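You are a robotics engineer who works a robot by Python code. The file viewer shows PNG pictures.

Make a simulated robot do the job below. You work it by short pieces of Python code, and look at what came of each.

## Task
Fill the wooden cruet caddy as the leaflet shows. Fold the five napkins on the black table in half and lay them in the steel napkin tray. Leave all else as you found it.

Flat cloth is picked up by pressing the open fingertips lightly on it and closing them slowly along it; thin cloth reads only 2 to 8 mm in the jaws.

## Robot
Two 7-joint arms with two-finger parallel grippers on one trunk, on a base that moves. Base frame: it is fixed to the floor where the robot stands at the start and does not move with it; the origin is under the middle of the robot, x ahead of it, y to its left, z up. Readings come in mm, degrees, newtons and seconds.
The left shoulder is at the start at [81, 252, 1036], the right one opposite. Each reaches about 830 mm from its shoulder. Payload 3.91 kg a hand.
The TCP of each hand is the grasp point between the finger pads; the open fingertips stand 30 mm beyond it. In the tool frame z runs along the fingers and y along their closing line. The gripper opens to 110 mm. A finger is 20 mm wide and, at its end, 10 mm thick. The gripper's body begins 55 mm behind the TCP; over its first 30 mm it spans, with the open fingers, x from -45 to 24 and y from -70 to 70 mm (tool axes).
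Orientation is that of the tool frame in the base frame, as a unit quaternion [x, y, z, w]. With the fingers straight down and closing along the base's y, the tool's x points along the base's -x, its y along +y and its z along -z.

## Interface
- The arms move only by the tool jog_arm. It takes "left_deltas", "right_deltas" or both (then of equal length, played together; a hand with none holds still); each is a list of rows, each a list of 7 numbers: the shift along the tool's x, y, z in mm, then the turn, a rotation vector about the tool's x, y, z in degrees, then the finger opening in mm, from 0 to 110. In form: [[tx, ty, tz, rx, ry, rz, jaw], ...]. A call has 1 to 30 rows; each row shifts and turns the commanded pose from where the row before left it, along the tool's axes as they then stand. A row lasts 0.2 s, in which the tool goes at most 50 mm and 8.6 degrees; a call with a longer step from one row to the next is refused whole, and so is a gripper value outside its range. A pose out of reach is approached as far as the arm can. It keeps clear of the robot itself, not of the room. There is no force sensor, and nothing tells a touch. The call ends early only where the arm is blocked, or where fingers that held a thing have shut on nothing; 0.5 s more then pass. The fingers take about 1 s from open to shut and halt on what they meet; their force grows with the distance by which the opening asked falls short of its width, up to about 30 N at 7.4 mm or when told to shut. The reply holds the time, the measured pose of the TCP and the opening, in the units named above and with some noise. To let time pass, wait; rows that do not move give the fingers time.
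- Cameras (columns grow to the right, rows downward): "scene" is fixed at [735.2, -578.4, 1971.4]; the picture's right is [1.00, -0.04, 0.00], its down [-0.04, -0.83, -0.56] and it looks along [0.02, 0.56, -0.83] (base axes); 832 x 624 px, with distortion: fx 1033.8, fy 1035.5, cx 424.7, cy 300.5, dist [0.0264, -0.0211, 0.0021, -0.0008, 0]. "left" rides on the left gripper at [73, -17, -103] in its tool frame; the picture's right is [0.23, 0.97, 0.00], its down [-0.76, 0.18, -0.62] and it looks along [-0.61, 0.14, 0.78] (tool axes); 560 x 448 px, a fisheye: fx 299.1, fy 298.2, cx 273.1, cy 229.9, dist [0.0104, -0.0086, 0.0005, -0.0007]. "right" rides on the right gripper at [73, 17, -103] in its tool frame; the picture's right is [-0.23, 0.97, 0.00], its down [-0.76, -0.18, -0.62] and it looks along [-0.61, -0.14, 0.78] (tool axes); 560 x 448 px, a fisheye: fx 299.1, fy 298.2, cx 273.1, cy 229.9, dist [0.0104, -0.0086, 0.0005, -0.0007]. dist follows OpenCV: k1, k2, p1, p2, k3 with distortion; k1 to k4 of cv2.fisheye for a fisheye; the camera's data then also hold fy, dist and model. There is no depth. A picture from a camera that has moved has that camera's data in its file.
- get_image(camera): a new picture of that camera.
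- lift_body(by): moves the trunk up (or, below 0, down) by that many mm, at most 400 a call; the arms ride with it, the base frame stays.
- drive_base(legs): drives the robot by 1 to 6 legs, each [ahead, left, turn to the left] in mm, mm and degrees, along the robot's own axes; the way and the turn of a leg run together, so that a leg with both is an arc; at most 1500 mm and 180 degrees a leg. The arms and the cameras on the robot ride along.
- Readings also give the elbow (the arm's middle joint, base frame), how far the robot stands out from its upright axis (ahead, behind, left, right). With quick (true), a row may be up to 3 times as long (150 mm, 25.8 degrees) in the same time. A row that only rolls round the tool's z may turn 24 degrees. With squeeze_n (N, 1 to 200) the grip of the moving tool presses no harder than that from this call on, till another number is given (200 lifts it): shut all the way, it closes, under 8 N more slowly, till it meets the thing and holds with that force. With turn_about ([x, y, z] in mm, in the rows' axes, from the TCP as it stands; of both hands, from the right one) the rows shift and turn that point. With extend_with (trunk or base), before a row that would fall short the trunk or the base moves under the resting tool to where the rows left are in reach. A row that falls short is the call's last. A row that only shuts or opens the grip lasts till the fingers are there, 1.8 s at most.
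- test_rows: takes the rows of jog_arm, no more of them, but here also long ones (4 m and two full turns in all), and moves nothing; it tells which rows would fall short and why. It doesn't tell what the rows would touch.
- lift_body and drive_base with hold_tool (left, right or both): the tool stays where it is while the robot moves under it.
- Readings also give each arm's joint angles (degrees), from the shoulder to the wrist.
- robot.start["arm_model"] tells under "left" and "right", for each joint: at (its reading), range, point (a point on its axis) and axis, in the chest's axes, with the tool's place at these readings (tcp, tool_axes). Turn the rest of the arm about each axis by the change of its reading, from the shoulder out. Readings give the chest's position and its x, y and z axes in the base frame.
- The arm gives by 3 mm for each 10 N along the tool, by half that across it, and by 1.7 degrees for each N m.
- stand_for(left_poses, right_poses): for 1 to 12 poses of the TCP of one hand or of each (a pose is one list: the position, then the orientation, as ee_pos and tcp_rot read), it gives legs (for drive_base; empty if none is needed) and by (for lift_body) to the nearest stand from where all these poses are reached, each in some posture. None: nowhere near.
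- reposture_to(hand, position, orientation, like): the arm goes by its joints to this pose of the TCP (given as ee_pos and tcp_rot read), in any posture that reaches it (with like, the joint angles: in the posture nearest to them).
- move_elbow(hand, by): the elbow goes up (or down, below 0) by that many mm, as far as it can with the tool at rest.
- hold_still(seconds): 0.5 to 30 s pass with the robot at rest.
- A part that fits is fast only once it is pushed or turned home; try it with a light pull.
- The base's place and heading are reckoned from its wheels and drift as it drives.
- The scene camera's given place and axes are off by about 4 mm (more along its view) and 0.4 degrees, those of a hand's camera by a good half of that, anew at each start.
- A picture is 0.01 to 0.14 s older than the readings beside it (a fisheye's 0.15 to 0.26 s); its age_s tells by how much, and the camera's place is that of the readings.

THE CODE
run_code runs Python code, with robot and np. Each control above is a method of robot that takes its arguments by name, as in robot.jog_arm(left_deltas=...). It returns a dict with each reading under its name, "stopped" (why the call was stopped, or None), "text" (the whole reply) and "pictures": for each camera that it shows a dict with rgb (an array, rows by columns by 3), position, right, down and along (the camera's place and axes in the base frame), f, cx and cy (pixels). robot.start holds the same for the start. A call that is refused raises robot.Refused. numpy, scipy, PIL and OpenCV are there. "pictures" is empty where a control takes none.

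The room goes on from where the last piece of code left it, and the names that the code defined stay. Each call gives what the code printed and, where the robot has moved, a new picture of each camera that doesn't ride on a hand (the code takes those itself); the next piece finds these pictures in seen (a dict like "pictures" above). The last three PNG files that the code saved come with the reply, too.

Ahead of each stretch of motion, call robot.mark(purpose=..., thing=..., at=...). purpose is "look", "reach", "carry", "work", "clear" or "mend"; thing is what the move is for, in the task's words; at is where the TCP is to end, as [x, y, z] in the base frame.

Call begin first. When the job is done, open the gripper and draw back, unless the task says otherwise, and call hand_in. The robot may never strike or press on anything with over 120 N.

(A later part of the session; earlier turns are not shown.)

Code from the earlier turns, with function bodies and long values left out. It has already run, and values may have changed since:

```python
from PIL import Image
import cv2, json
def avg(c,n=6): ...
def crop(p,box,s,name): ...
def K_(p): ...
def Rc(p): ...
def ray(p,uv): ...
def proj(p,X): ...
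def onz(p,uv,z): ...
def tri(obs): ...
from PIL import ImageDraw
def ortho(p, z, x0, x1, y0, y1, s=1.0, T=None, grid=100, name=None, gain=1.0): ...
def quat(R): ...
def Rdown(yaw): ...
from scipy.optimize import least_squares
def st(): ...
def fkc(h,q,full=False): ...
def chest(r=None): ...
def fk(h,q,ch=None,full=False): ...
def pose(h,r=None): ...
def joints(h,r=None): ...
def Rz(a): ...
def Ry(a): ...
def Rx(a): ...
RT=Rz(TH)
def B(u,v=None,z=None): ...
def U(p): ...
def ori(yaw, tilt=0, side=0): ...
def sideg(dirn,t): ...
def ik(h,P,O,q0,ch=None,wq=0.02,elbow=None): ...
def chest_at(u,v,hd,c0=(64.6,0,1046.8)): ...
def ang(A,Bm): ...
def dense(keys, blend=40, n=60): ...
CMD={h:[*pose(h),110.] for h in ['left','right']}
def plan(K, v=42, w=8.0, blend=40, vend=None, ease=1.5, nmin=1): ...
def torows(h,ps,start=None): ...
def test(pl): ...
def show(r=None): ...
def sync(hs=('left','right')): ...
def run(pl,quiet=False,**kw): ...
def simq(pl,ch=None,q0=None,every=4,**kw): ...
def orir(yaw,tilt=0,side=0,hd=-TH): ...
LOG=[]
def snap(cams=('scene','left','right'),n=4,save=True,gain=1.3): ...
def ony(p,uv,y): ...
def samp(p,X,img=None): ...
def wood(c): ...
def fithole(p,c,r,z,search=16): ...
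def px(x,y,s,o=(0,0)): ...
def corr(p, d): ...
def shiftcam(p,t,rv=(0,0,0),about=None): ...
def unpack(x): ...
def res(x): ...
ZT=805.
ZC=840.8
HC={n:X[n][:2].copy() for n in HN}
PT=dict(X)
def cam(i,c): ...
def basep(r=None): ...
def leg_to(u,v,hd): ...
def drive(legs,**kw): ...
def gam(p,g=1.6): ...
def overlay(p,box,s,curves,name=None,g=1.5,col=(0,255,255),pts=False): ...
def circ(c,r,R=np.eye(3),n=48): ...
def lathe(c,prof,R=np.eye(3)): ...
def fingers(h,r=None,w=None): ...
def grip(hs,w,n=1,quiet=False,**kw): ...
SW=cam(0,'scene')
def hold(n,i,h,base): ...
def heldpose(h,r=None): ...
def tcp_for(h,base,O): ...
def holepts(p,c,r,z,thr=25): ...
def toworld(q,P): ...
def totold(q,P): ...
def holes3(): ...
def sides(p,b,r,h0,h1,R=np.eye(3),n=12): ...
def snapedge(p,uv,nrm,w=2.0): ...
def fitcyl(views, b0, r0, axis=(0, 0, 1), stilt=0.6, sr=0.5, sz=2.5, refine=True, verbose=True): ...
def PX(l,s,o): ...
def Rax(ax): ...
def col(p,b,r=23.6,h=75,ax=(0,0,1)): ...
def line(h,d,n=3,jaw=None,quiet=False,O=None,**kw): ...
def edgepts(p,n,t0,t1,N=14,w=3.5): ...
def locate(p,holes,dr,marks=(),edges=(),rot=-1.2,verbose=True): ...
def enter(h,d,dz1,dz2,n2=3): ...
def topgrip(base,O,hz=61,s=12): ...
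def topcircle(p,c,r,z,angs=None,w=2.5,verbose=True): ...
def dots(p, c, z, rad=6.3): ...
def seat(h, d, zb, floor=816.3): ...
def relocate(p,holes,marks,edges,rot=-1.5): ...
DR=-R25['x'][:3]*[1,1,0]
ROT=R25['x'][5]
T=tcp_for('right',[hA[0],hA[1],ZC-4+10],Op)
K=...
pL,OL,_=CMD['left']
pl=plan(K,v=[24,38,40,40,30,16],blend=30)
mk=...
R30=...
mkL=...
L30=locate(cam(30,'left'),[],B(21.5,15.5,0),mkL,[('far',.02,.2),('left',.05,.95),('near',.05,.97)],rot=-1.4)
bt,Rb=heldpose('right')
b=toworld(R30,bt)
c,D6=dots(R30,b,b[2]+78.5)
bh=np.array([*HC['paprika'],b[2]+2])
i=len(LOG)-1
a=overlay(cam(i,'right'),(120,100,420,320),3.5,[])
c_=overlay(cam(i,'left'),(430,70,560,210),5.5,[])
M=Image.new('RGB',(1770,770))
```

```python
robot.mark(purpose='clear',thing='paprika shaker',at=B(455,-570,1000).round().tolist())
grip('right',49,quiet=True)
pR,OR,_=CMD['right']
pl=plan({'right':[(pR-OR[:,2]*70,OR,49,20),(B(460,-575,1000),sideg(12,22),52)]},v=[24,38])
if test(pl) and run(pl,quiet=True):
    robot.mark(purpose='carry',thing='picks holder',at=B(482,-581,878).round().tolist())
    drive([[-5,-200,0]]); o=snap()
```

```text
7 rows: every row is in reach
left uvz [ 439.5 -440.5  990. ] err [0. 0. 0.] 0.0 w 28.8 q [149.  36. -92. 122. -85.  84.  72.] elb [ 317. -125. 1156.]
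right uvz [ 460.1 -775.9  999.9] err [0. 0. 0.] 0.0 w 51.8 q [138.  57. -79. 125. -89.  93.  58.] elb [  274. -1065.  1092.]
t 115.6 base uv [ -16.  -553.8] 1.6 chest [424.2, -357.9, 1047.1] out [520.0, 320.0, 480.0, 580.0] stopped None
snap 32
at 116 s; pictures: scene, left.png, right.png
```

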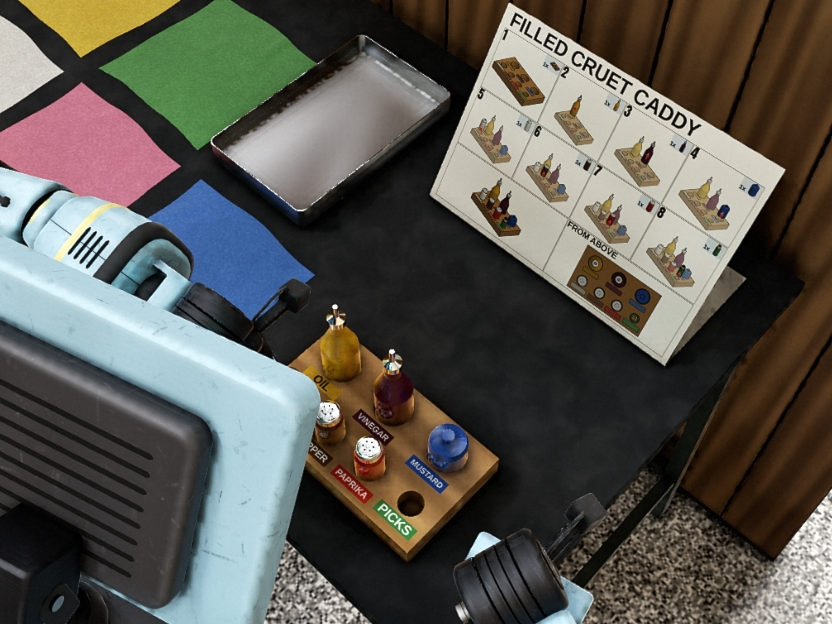

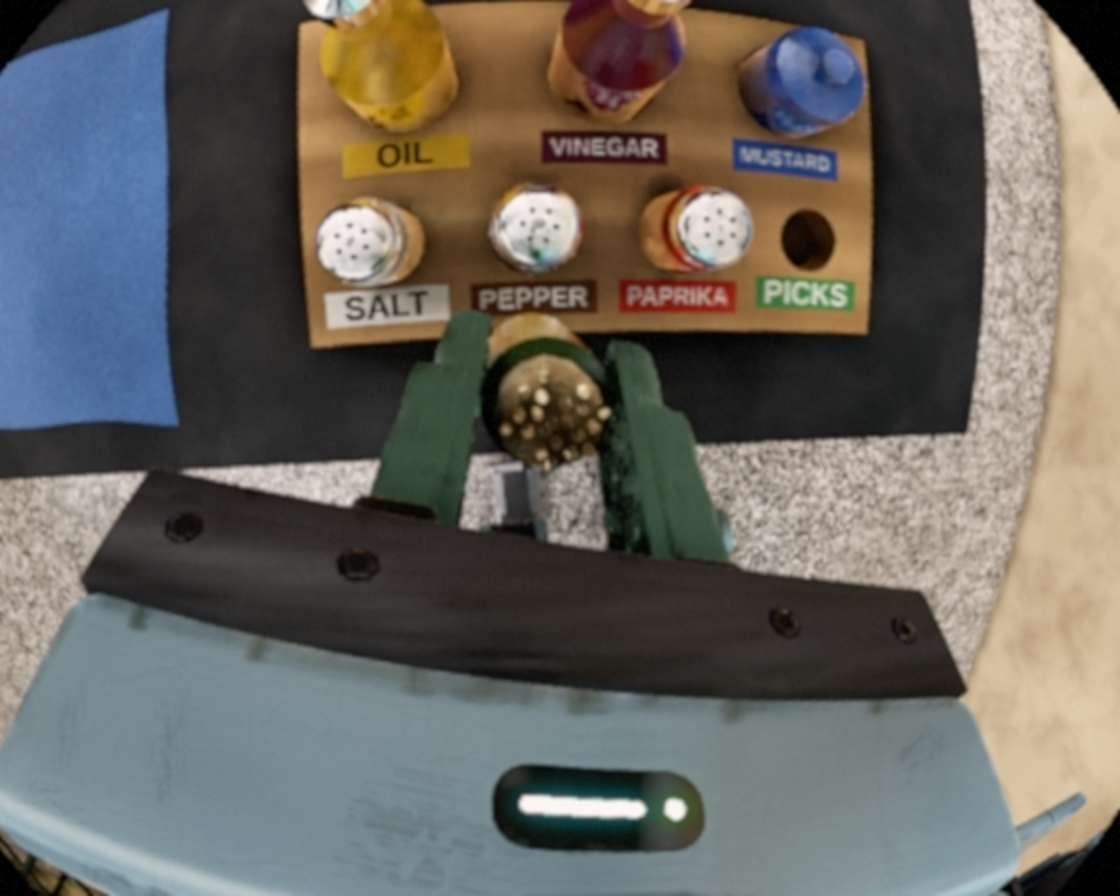

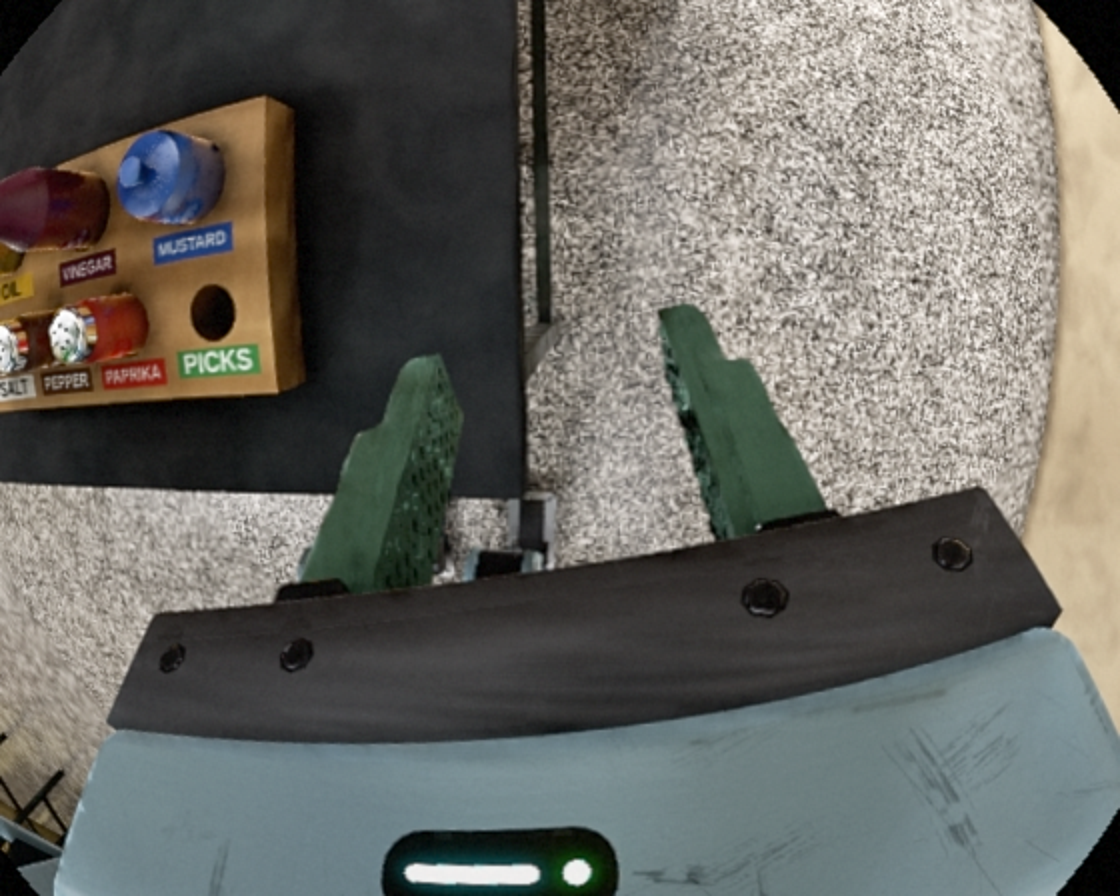

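```python
L32=relocate(cam(32,'left'),['picks'],[('cFL',px(298,24,2)),('cNL',px(310,349,2)),('cNR',px(868,335,2)),('cFR',px(865,40,2))],[('far',.25,.4),('far',.63,.75),('right',.05,.95),('left',.05,.95),('near',.03,.4),('near',.78,.97)])
DR=-L32['x'][:3]*[1,1,0]; ROT=L32['x'][5]
hK=totold(L32,[*HC['picks'],ZC]); print(U(hK))
Op=sideg(-4,20); T=tcp_for('left',[hK[0],hK[1],ZC+10],Op)
pl=plan({'left':[(B(462,-570,985),Op,0,30),(T+B(-2,0,30),Op,0,12),(T,Op,0)]},v=[38,30,16])
if test(pl): run(pl); o=snap(n=8)
```

```text
cam shift uv [-21.3, -13.44, -1.49] rot [0.11, 0.85, -1.57] bias -0.29 {'picks': 56, 'far': 13, 'right': 14, 'left': 14, 'near': 14} rms 0.55
[ 489.6 -582.4  842.8]
9 rows: every row is in reach
left uvz [ 486.8 -582.4  912.8] err [ 0.7 -0.6  0.1] 0.21 w 28.8 q [141.   8. -99. 100. -94.  80.  87.] elb [ 379. -275. 1130.]
right uvz [ 460.3 -777.1  999.6] err [ 0.1 -1.3 -0.3] 0.0 w 51.8 q [138.  57. -79. 125. -89.  93.  58.] elb [  274. -1065.  1092.]
t 118.4 base uv [ -16.  -554.2] 1.6 chest [425.0, -358.8, 1047.2] out [560.0, 320.0, 330.0, 580.0] stopped None
snap 33
at 118 s; pictures: scene, left.png, right.png
```

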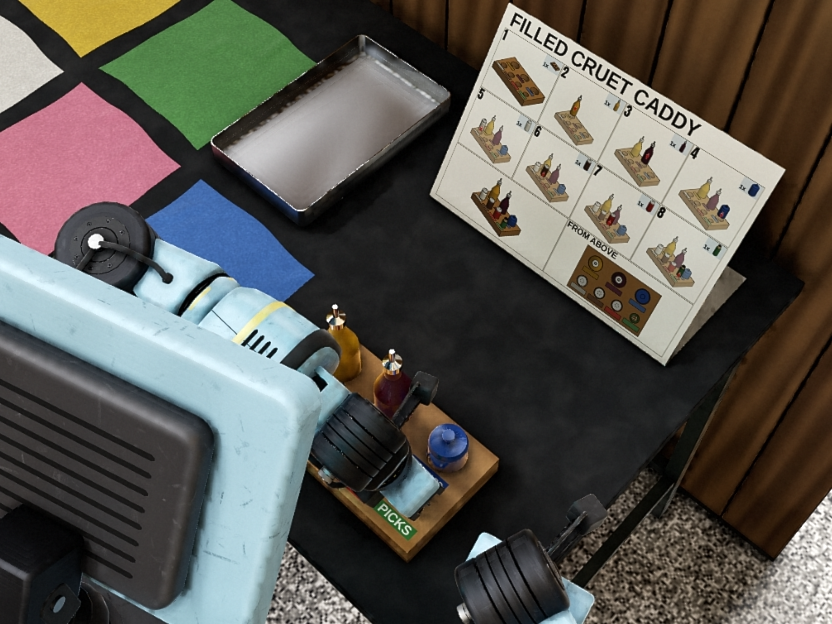

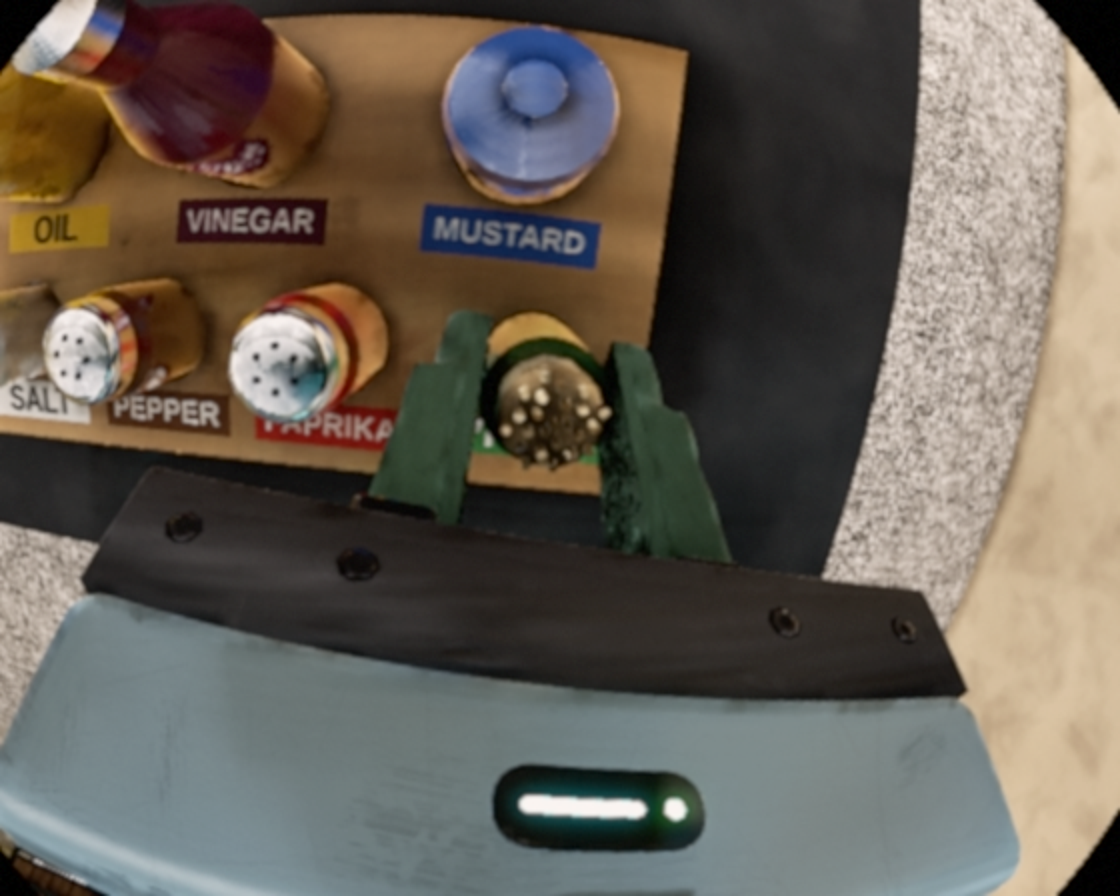

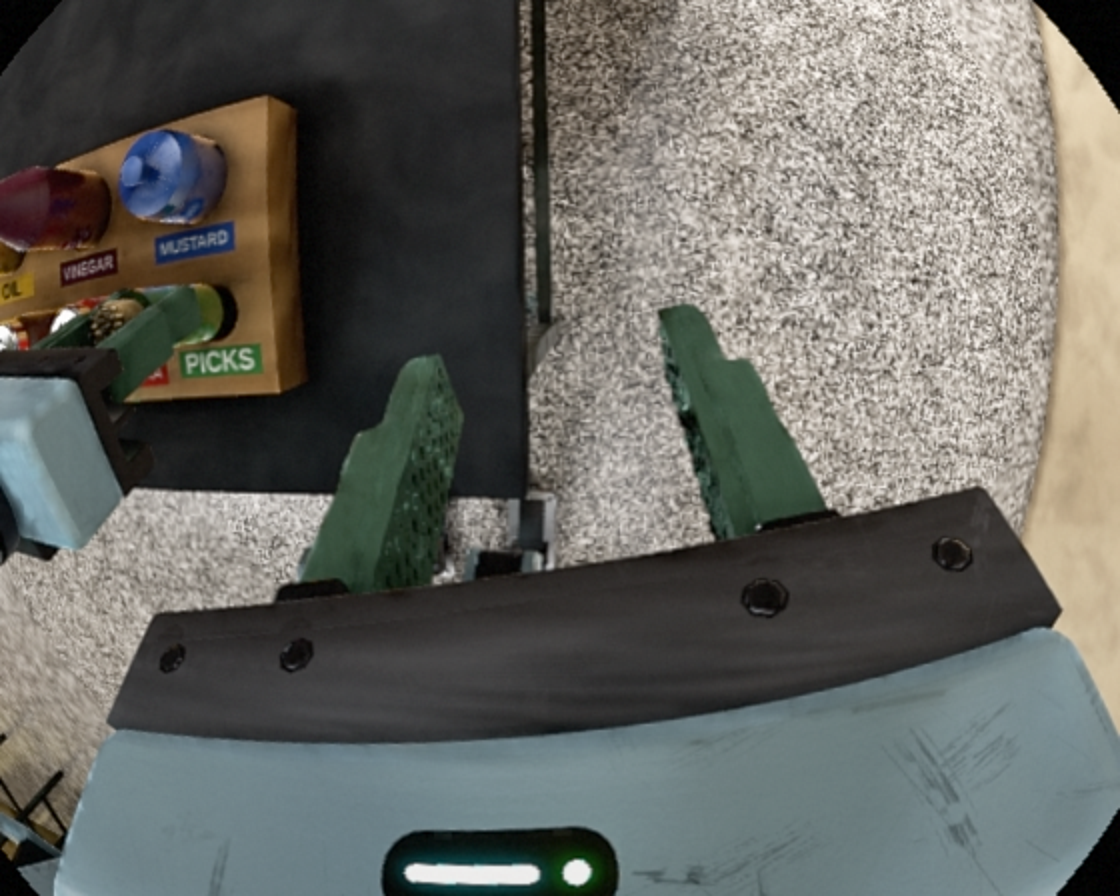

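```python
mkL=[(n,px(x,y,2)) for n,x,y in [('vTL',181,200),('vBL',177,243),('vTR',328,199),('vBR',325,245),('mTL',424,204),('mBL',419,251),('mTR',601,223),('mBR',596,269),('cFR',689,51),('peBR',229,437),('paBL',256,439),('peBL',107,425)]]
L33=locate(cam(33,'left'),[],DR,mkL,[('far',.55,.75),('far',.92,.98),('right',.05,.6),('near',.03,.18),('near',.4,.9)],rot=ROT)
mkR=[(n,px(x,y,2)) for n,x,y in [('mTL',155,238),('mBL',157,266),('mTR',234,222),('mBR',235,251),('kTR',261,344),('kBR',262,373),('kBL',180,378),('cFR',267,95),('cNR',280,393),('vTR',117,248),('vBR',118,273)]]
R33=locate(cam(33,'right'),['picks'],B(19,12,0),mkR,[('far',.55,.97),('right',.05,.95),('near',.03,.3)],rot=ROT)
bt,Rb=heldpose('left'); b=toworld(L33,bt); print('via L',U(b),'via R',U(toworld(R33,bt)),'hole',U([*HC['picks'],ZC]))
bh=np.array([*HC['picks'],b[2]+2])
overlay(L33,(220,135,330,250),10,holes3()+col(L33,bh,14.9,52)+[circ(bh+[0,0,52],14.9)],'a.png',g=1.8)
overlay(R33,(35,125,135,195),14,holes3()+col(R33,bh,14.9,52),'b.png',g=1.8)
```

```text
cam shift uv [-21.41, -11.83, 0.35] rot [0.16, 0.32, -1.52] bias 0.0 {'far': 14, 'right': 14, 'near': 14} rms 0.35
cam shift uv [-18.68, -13.22, 0.14] rot [-0.01, -0.07, -1.49] bias 0.03 {'picks': 27, 'far': 14, 'right': 14, 'near': 14} rms 0.38
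via L [ 466.  -592.8  850.8] via R [ 468.9 -594.2  851.1] hole [ 465.5 -593.8  840.8]
at 118 s; pictures: a.png, b.png
```

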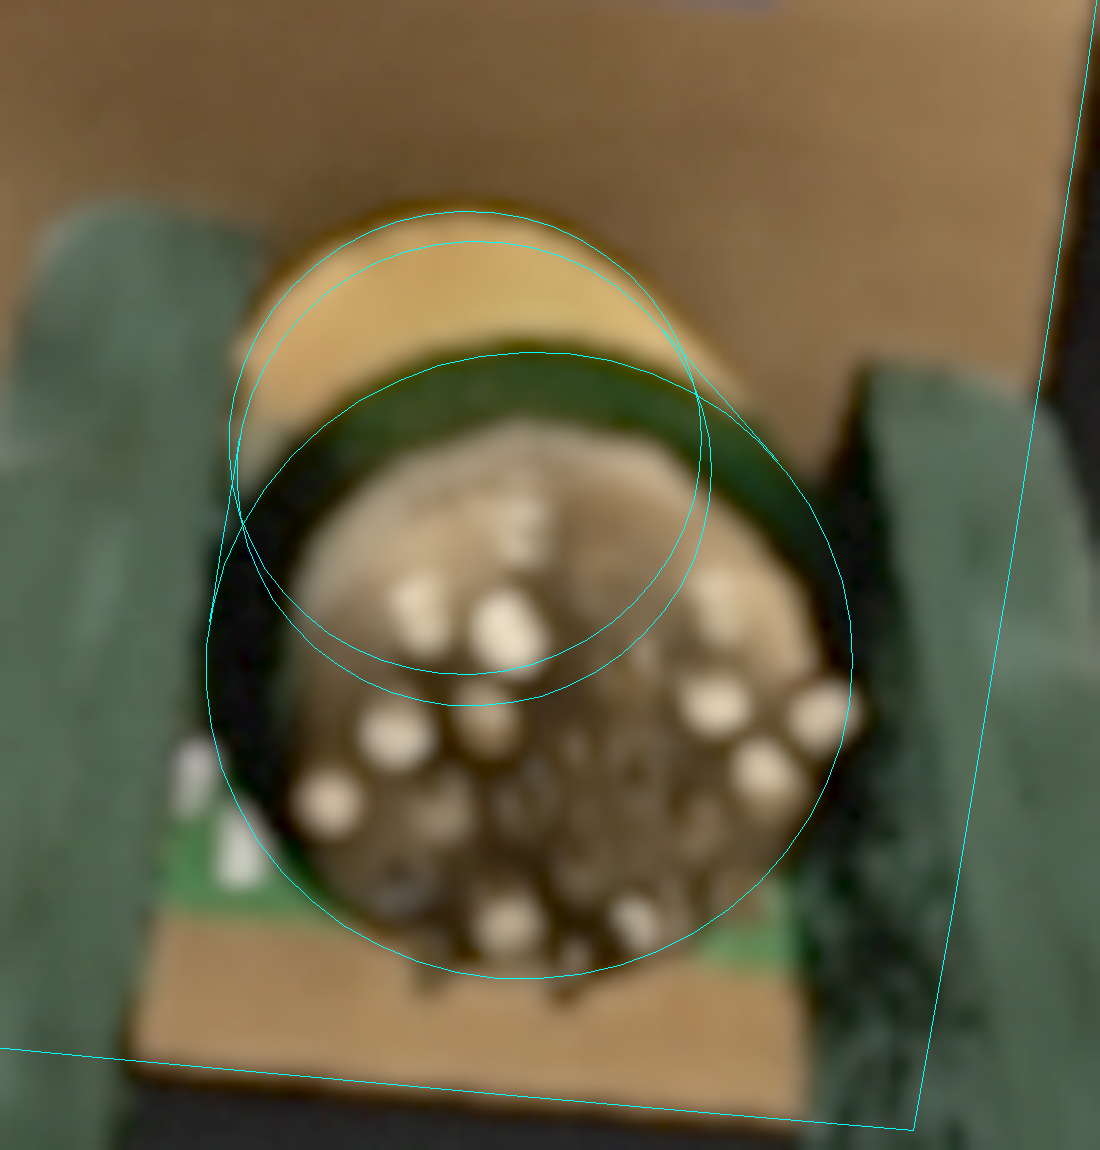

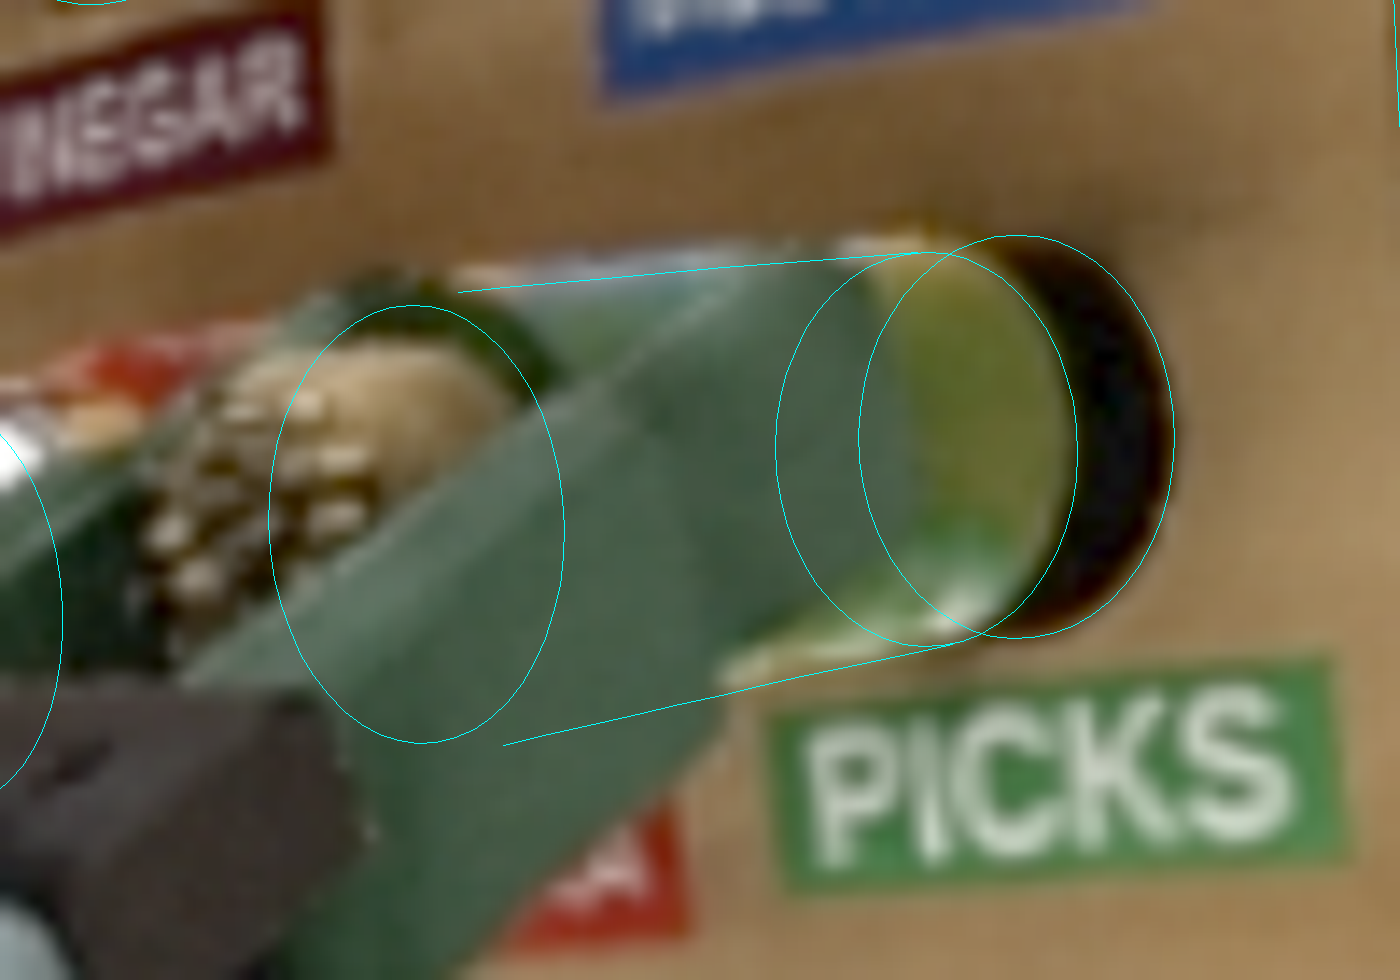

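```python
vs=[(L33,PX([(700,345),(745,400)],10,(220,135)),PX([(247,335),(300,267),(380,219),(460,207),(560,224),(640,274)],10,(220,135)),[]),
(R33,PX([(500,268),(700,250),(880,236),(730,682),(820,657),(940,632)],14,(35,125)),PX([(1020,290),(1065,400),(1062,500),(1030,580)],14,(35,125)),[])]
b1,ax,r=fitcyl(vs,b+[0,0,2],14.9,refine=False,sr=.2,sz=1.5); b2,ax,r=fitcyl(vs,b+[0,0,2],14.9,sr=.2,sz=1.5)
d=np.array([*HC['picks'],0])-(b1+b2)/2; d[2]=0; print('need',U(d))
```

```text
bottom [466.8, -592.9, 852.79] tilt uv [-0.27, 0.11] r 15.1 bias [0.46, 0.07] sd [0.26, 0.24, 0.58, 0.45, 0.53] rms 0.5
bottom [466.95, -592.87, 852.44] tilt uv [0.16, 0.19] r 14.91 bias [0.06, -0.02] sd [0.27, 0.26, 0.6, 0.42, 0.56] rms 0.58
need [-1.4 -0.9  0. ]
at 118 s; pictures: none, as the robot has not moved
```

```python
ok=seat('left',d,850.8); o=snap(cams=('left','right'),save=False); i=len(LOG)-1
a=overlay(cam(i,'left'),(120,60,420,280),3.5,[]); c_=overlay(cam(i,'right'),(10,80,140,220),5.5,[])
M=Image.new('RGB',(1770,770)); M.paste(a,(0,0)); M.paste(c_,(1050,0)); M.save('a.png')
```

```text
left uvz [ 485.3 -582.8  896.7] err [ 0.5 -0.2  1. ] 0.26 w 28.8 q [ 139.    8. -100.  100.  -96.   79.   88.] elb [ 381. -276. 1121.]
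right uvz [ 460.3 -777.1  999.7] err [ 0.1 -1.3 -0.2] 0.0 w 51.8 q [138.  57. -79. 125. -89.  93.  58.] elb [  274. -1065.  1092.]
t 119.8 base uv [ -16.  -554.2] 1.6 chest [425.1, -358.8, 1047.2] out [560.0, 320.0, 330.0, 580.0] stopped None
left uvz [ 485.1 -583.4  879.6] err [ 0.3 -0.8  1.4] 0.26 w 28.8 q [ 138.    8. -102.  100.  -98.   77.   89.] elb [ 383. -279. 1115.]
right uvz [ 460.1 -777.1  999.7] err [ 0.  -1.3 -0.2] 0.0 w 51.8 q [138.  57. -79. 125. -89.  93.  58.] elb [  274. -1065.  1092.]
t 120.9 base uv [ -16.  -554.2] 1.6 chest [425.0, -358.9, 1047.3] out [550.0, 320.0, 330.0, 580.0] stopped None
floor push 1.3000000000000682
snap 34
at 121 s; pictures: scene, a.png
```

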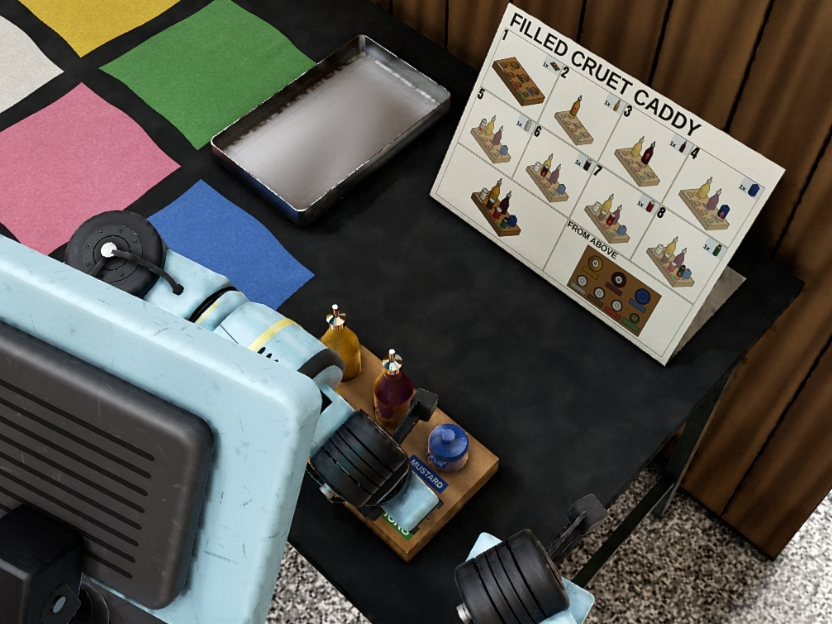

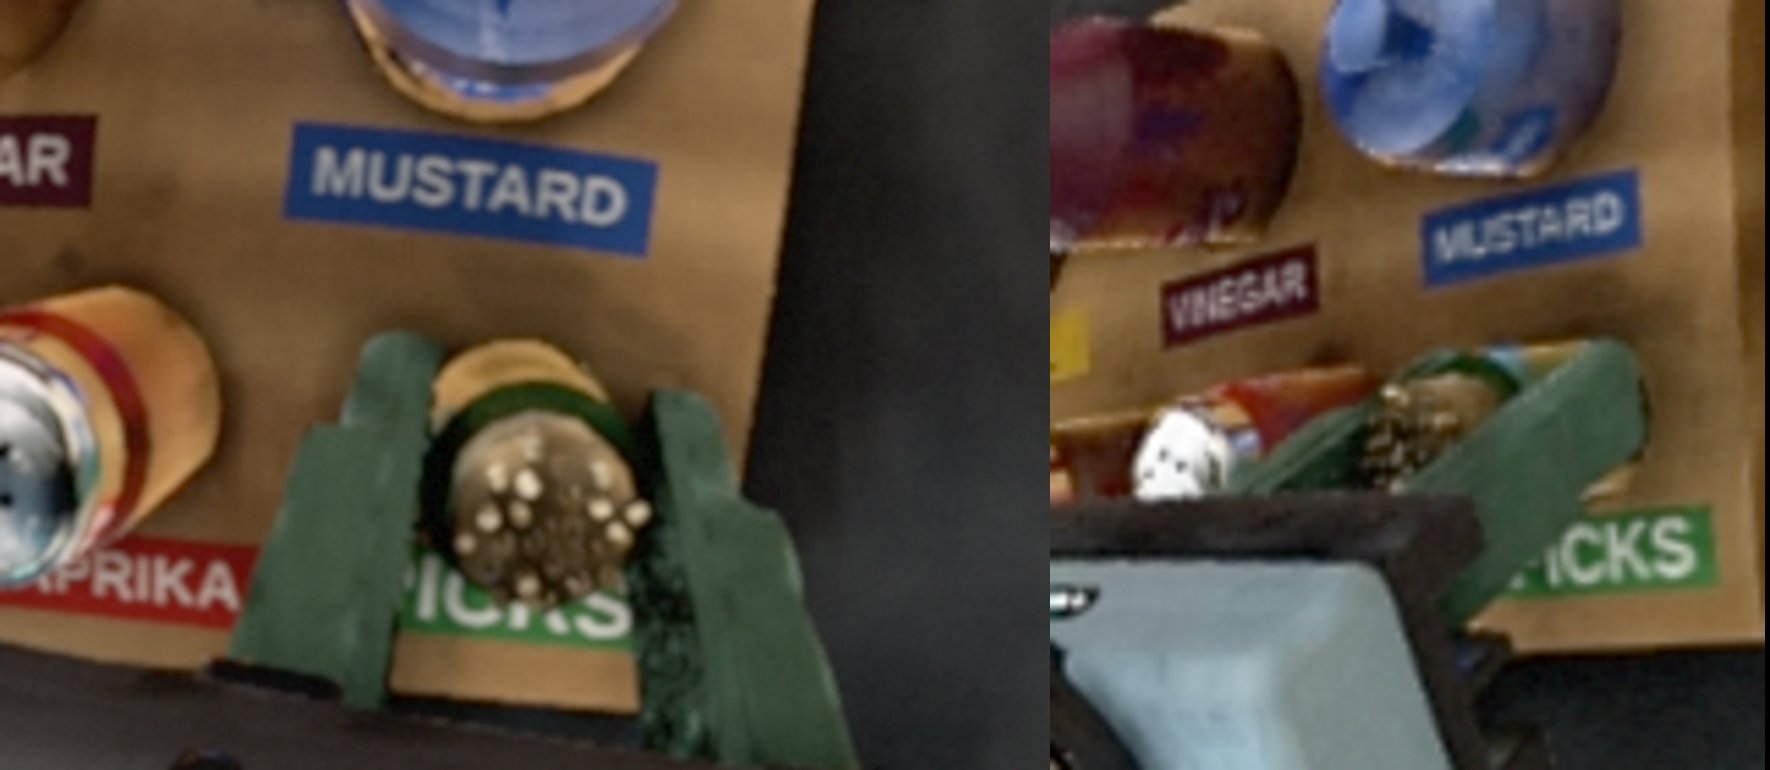

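```python
show()
S22=cam(22,'scene'); S9=cam(9,'scene')
def orthoT(p,z,u0,u1,v0,v1,s,gain=1.4,grid=50):
    # table view: up = +u, left = +v
    us=u1-(np.arange(int((u1-u0)*s))+.5)/s; vs=v1-(np.arange(int((v1-v0)*s))+.5)/s
    V_,U_=np.meshgrid(vs,us); Q=B(np.c_[U_.ravel(),V_.ravel(),np.full(U_.size,z)])
    uv=proj(p,Q).astype(np.float32)
    I=Image.fromarray(cv2.remap(gam(p,gain),uv[:,0].reshape(U_.shape),uv[:,1].reshape(U_.shape),cv2.INTER_CUBIC))
    if grid:
        d=ImageDraw.Draw(I,'RGBA')
        for g in np.arange(np.ceil(u0/grid)*grid,u1,grid): d.line([(0,(u1-g)*s),(I.width,(u1-g)*s)],fill=(0,255,255,90)); d.text((2,(u1-g)*s+1),'%d'%g,fill=(255,255,0))
        for g in np.arange(np.ceil(v0/grid)*grid,v1,grid): d.line([((v1-g)*s,0),((v1-g)*s,I.height)],fill=(0,255,255,90)); d.text(((v1-g)*s+2,2),'%d'%g,fill=(255,255,0))
    return I
def side(ims,name):
    M=Image.new('RGB',(sum(i.width for i in ims),max(i.height for i in ims))); x=0
    for i in ims: M.paste(i,(x,0)); x+=i.width
    M.save(name)
R22=cam(22,'right')
side([orthoT(p,850,640,1060,-240,70,1.9) for p in (S9,R22,cam(3,'right'))],'a.png')
orthoT(S9,ZT,330,1080,-320,620,1.5).save('b.png')
print('leg',U(onz(SW,[(6,325)],0)),U(onz(cam(1,'right'),[px(123,268,2)],0)))
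```

```text
left uvz [ 485.1 -583.4  879.6] err [ 0.3 -0.8  1.4] 0.26 w 28.8 q [ 138.    8. -102.  100.  -98.   77.   89.] elb [ 383. -279. 1115.]
right uvz [ 460.1 -777.1  999.7] err [ 0.  -1.3 -0.2] 0.0 w 51.8 q [138.  57. -79. 125. -89.  93.  58.] elb [  274. -1065.  1092.]
t 120.9 base uv [ -16.  -554.2] 1.6 chest [425.0, -358.9, 1047.3] out [550.0, 320.0, 330.0, 580.0] stopped None
leg [[420.8 618.    0. ]] [[408.2 629.4   0. ]]
at 121 s; pictures: a.png, b.png
```

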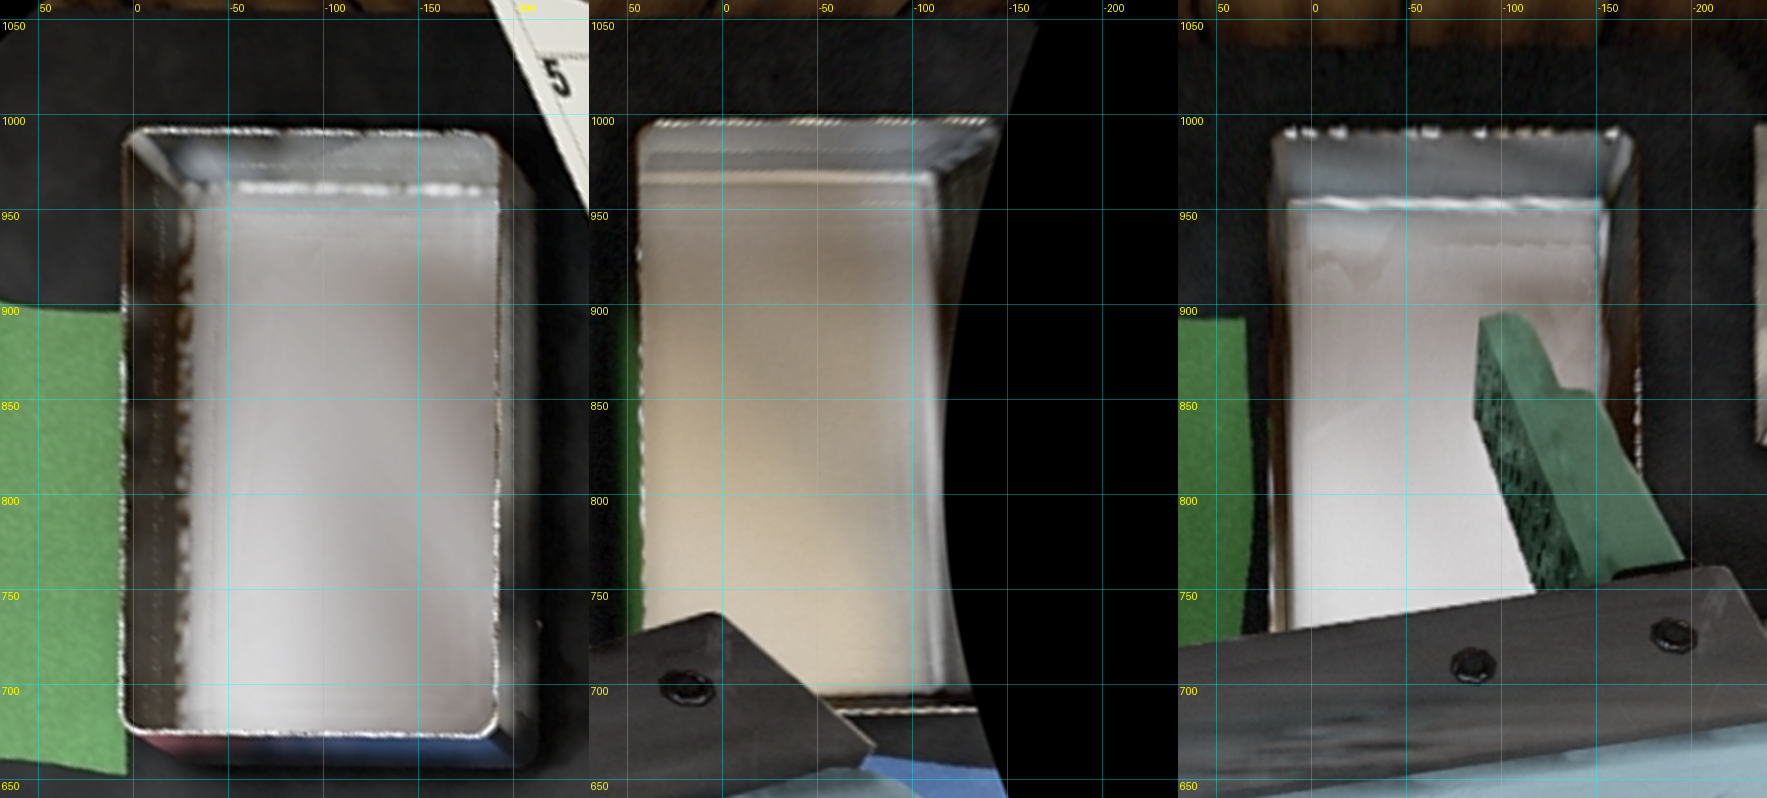

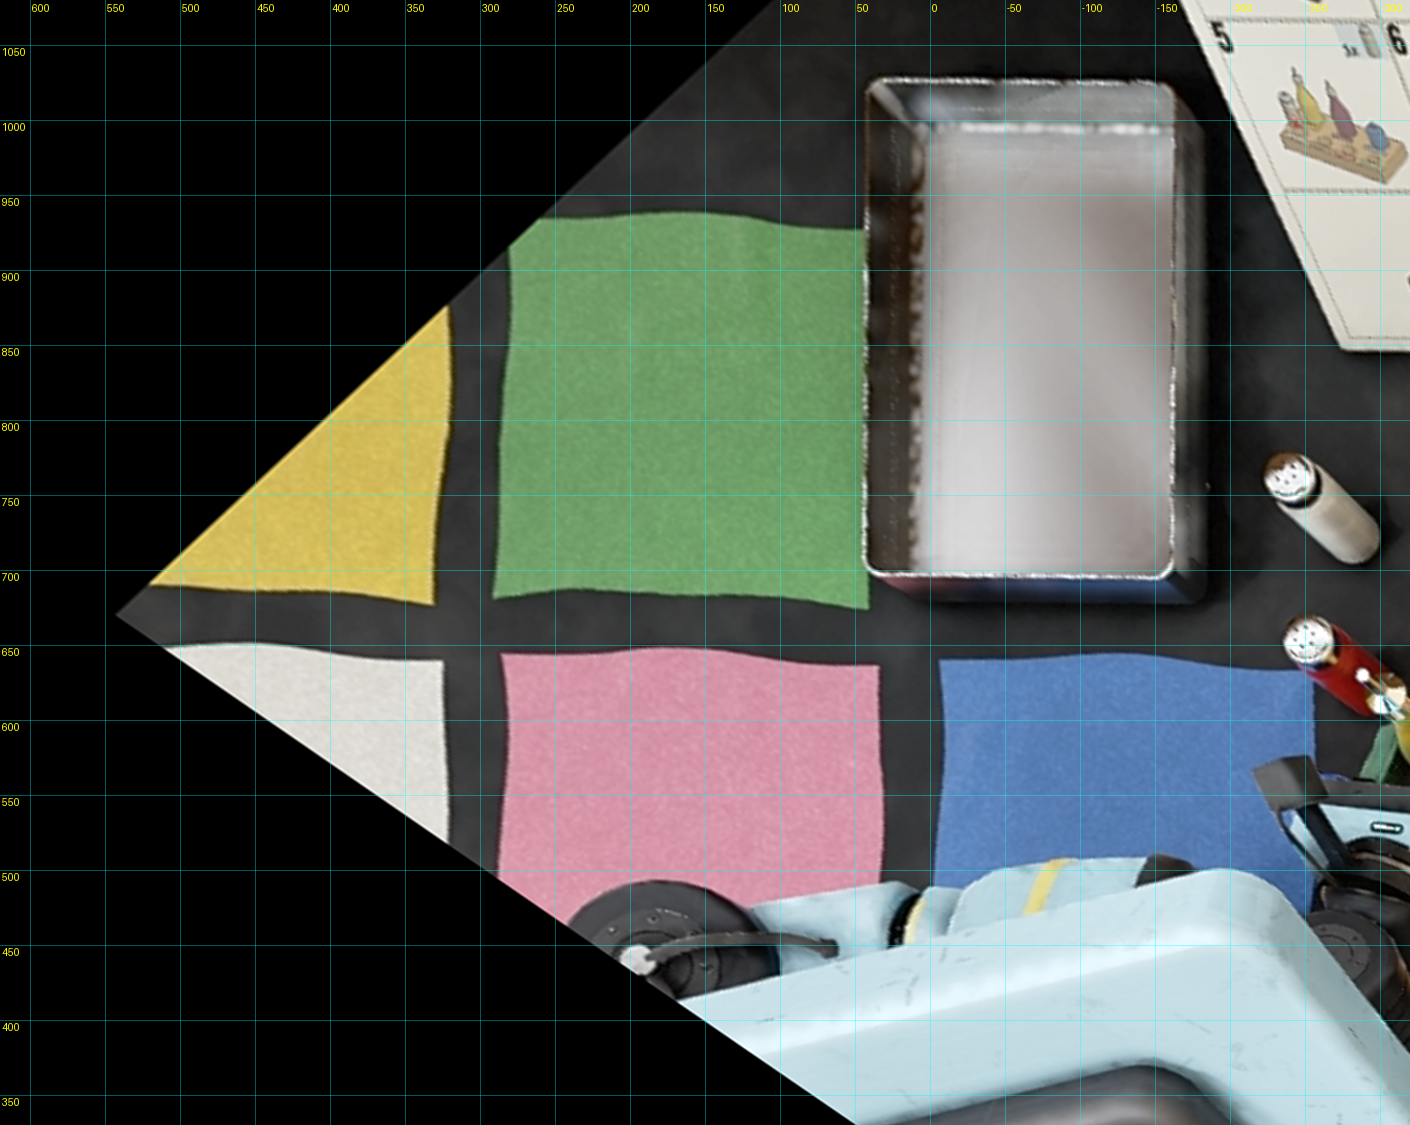

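```python
p=cam(1,'right')
def sym(uvL,uvR):
    f=lambda x:np.r_[proj(p,[x[0],x[1],x[2]])[0]-uvL,proj(p,[x[0],-x[1],x[2]])[0]-uvR]
    s=least_squares(f,[50,100,800]); return s.x.round(),s.fun.round(1)
print('bumps',sym(px(165,473,2),px(415,537,2)),'knees',sym(px(278,238,2),px(445,278,2)),'toes',sym(px(358,207,2),px(468,230,2)))
overlay(p,(0,200,240,350),6,[],'a.png',g=1.8)
def NO(al,be=0,yaw=0): return RT@Rz(yaw)@Rx(be)@RT.T@sideg(0,al)   # lean toward robot al, fingers toward +v by be
def wrist(tip,O): return tip-O[:,2]*220
def sh(ub,vb,ph,s): return np.array([ub,vb,0])+Rz(ph)@np.array([81,s*252,1036.])
def worst(ub,vb,ph,af,an,be,uc=832,hs=95):
    out=[]
    for s,al in ((1,af),(-1,an)):
        out.append(max(np.linalg.norm(U(wrist(B(uc+s*hs,v,ZT+h),NO(al,b)))-sh(ub,vb,ph,s)) for v,h,b in [(5,165,0),(-70,75,be*.6),(-135,22,be),(-150,60,be)]))
    return out
for ph,ub in [(-5,205),(-10,200),(-15,190),(-20,185),(-25,178)]:
    for af,an in [(10,10),(15,15),(20,15),(20,20),(25,25)]:
        r=[]
        for be in (0,15):
            vb=min(np.arange(-200,60,5),key=lambda v:max(worst(ub,v,ph,af,an,be))); r.append((int(vb),np.round(worst(ub,vb,ph,af,an,be)).tolist()))
        print(ph,ub,af,an,r)
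```

```text
bumps (array([-11., 151., 739.]), array([-0.1,  0.4,  0.1, -0.4])) knees (array([187., 111., 494.]), array([-0.2,  1.2,  0.3, -1.1])) toes (array([132., 105., 124.]), array([ 0.1, -0.3, -0.1,  0.3]))
-5 205 10 10 [(-160, [628.0, 625.0]), (-180, [642.0, 639.0])]
-5 205 15 15 [(-160, [611.0, 611.0]), (-180, [624.0, 625.0])]
-5 205 20 15 [(-145, [599.0, 601.0]), (-165, [614.0, 615.0])]
-5 205 20 20 [(-155, [595.0, 594.0]), (-175, [609.0, 608.0])]
-5 205 25 25 [(-155, [579.0, 581.0]), (-170, [595.0, 592.0])]
-10 200 10 10 [(-125, [623.0, 625.0]), (-145, [639.0, 638.0])]
-10 200 15 15 [(-120, [608.0, 607.0]), (-145, [622.0, 623.0])]
-10 200 20 15 [(-105, [598.0, 598.0]), (-130, [612.0, 614.0])]
-10 200 20 20 [(-120, [592.0, 592.0]), (-140, [607.0, 606.0])]
-10 200 25 25 [(-115, [578.0, 575.0]), (-140, [590.0, 592.0])]
-15 190 10 10 [(-85, [627.0, 628.0]), (-110, [641.0, 642.0])]
-15 190 15 15 [(-85, [610.0, 612.0]), (-110, [624.0, 627.0])]
-15 190 20 15 [(-70, [601.0, 603.0]), (-95, [616.0, 618.0])]
-15 190 20 20 [(-80, [596.0, 594.0]), (-105, [610.0, 609.0])]
-15 190 25 25 [(-80, [580.0, 578.0]), (-105, [594.0, 594.0])]
-20 185 10 10 [(-45, [628.0, 629.0]), (-70, [643.0, 642.0])]
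-20 185 15 15 [(-45, [611.0, 613.0]), (-70, [627.0, 626.0])]
-20 185 20 15 [(-30, [603.0, 605.0]), (-55, [619.0, 618.0])]
-20 185 20 20 [(-45, [595.0, 596.0]), (-70, [610.0, 610.0])]
-20 185 25 25 [(-45, [580.0, 580.0]), (-70, [595.0, 594.0])]
-25 178 10 10 [(0, [634.0, 633.0]), (-30, [648.0, 647.0])]
-25 178 15 15 [(-5, [616.0, 618.0]), (-35, [629.0, 632.0])]
-25 178 20 15 [(15, [612.0, 610.0]), (-20, [622.0, 625.0])]
-25 178 20 20 [(-5, [600.0, 601.0]), (-35, [613.0, 615.0])]
-25 178 25 25 [(-5, [585.0, 584.0]), (-35, [598.0, 599.0])]
at 121 s; pictures: a.png
```

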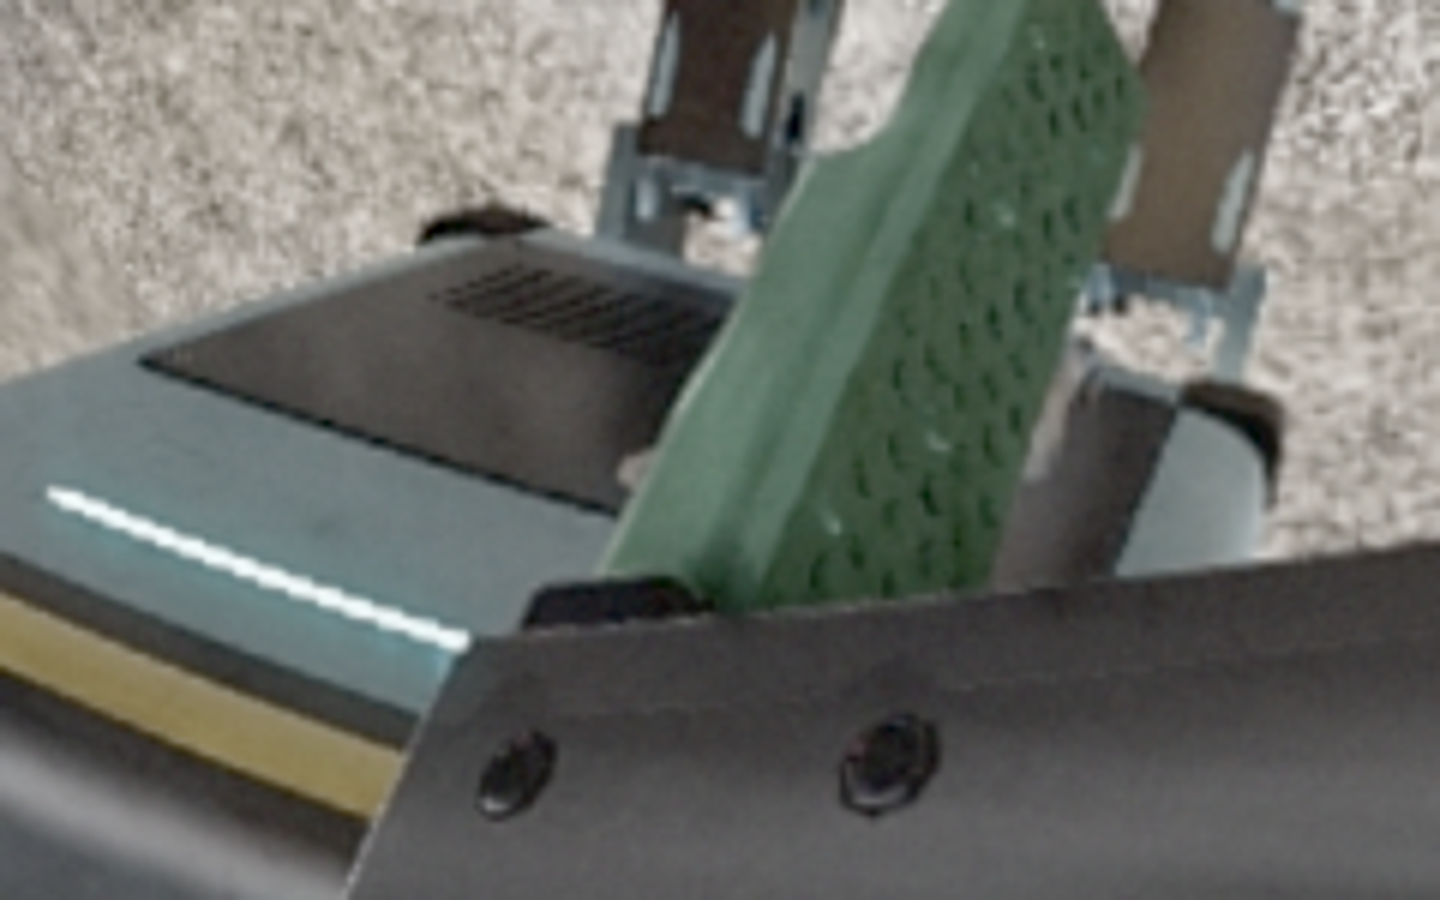

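```python
show()
import inspect
print(CMD)
```

```text
left uvz [ 485.1 -583.4  879.6] err [ 0.3 -0.8  1.4] 0.26 w 28.8 q [ 138.    8. -102.  100.  -98.   77.   89.] elb [ 383. -279. 1115.]
right uvz [ 460.1 -777.1  999.7] err [ 0.  -1.3 -0.2] 0.0 w 51.8 q [138.  57. -79. 125. -89.  93.  58.] elb [  274. -1065.  1092.]
t 120.9 base uv [ -16.  -554.2] 1.6 chest [425.0, -358.9, 1047.3] out [550.0, 320.0, 330.0, 580.0] stopped None
{'left': [array([754.5, -71.8, 878.2]), array([[ 0.7,  0.7,  0.3],
       [ 0.6, -0.8,  0.2],
       [ 0.3,  0. , -0.9]]), 0.0], 'right': [array([ 873.2, -226.3,  999.9]), array([[ 0.5,  0.8,  0.2],
       [ 0.8, -0.5,  0.3],
       [ 0.4,  0. , -0.9]]), 52.0]}
at 121 s; pictures: none, as the robot has not moved
```

```python
P0,R0,_=CMD['left']
Pend=B(450,-560,1000)
robot.mark(purpose='clear',thing='toothpick holder',at=[float(x) for x in Pend])
grip('left',44)
P1=P0-R0[:,2]*70
pl=plan({'left':[(P1,R0,44),(Pend,R0,44)]},v=36)
print(test(pl))
run(pl)
snap()
```

```text
left uvz [ 485.1 -583.5  878.5] err [ 0.4 -0.9  0.3] 0.22 w 43.9 q [ 138.    8. -102.  100.  -98.   77.   89.] elb [ 384. -278. 1115.]
right uvz [ 460.3 -777.1  999.6] err [ 0.1 -1.3 -0.3] 0.0 w 51.8 q [138.  57. -79. 125. -89.  93.  58.] elb [  274. -1065.  1092.]
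t 121.4 base uv [ -16.  -554.2] 1.6 chest [425.1, -358.8, 1047.3] out [550.0, 320.0, 330.0, 580.0] stopped None
6 rows: every row is in reach
True
left uvz [ 450.3 -560.3 1001.8] err [ 0.3 -0.3  1.8] 0.21 w 43.9 q [150.  13. -92. 105. -85.  86.  86.] elb [ 357. -248. 1179.]
right uvz [ 460.1 -777.3  999.6] err [ 0.  -1.4 -0.3] 0.0 w 51.8 q [138.  57. -79. 125. -89.  93.  58.] elb [  274. -1065.  1092.]
t 123.0 base uv [ -16.  -554.2] 1.6 chest [425.0, -358.9, 1047.5] out [520.0, 320.0, 350.0, 580.0] stopped None
snap 35
at 123 s; pictures: scene, left.png, right.png
```

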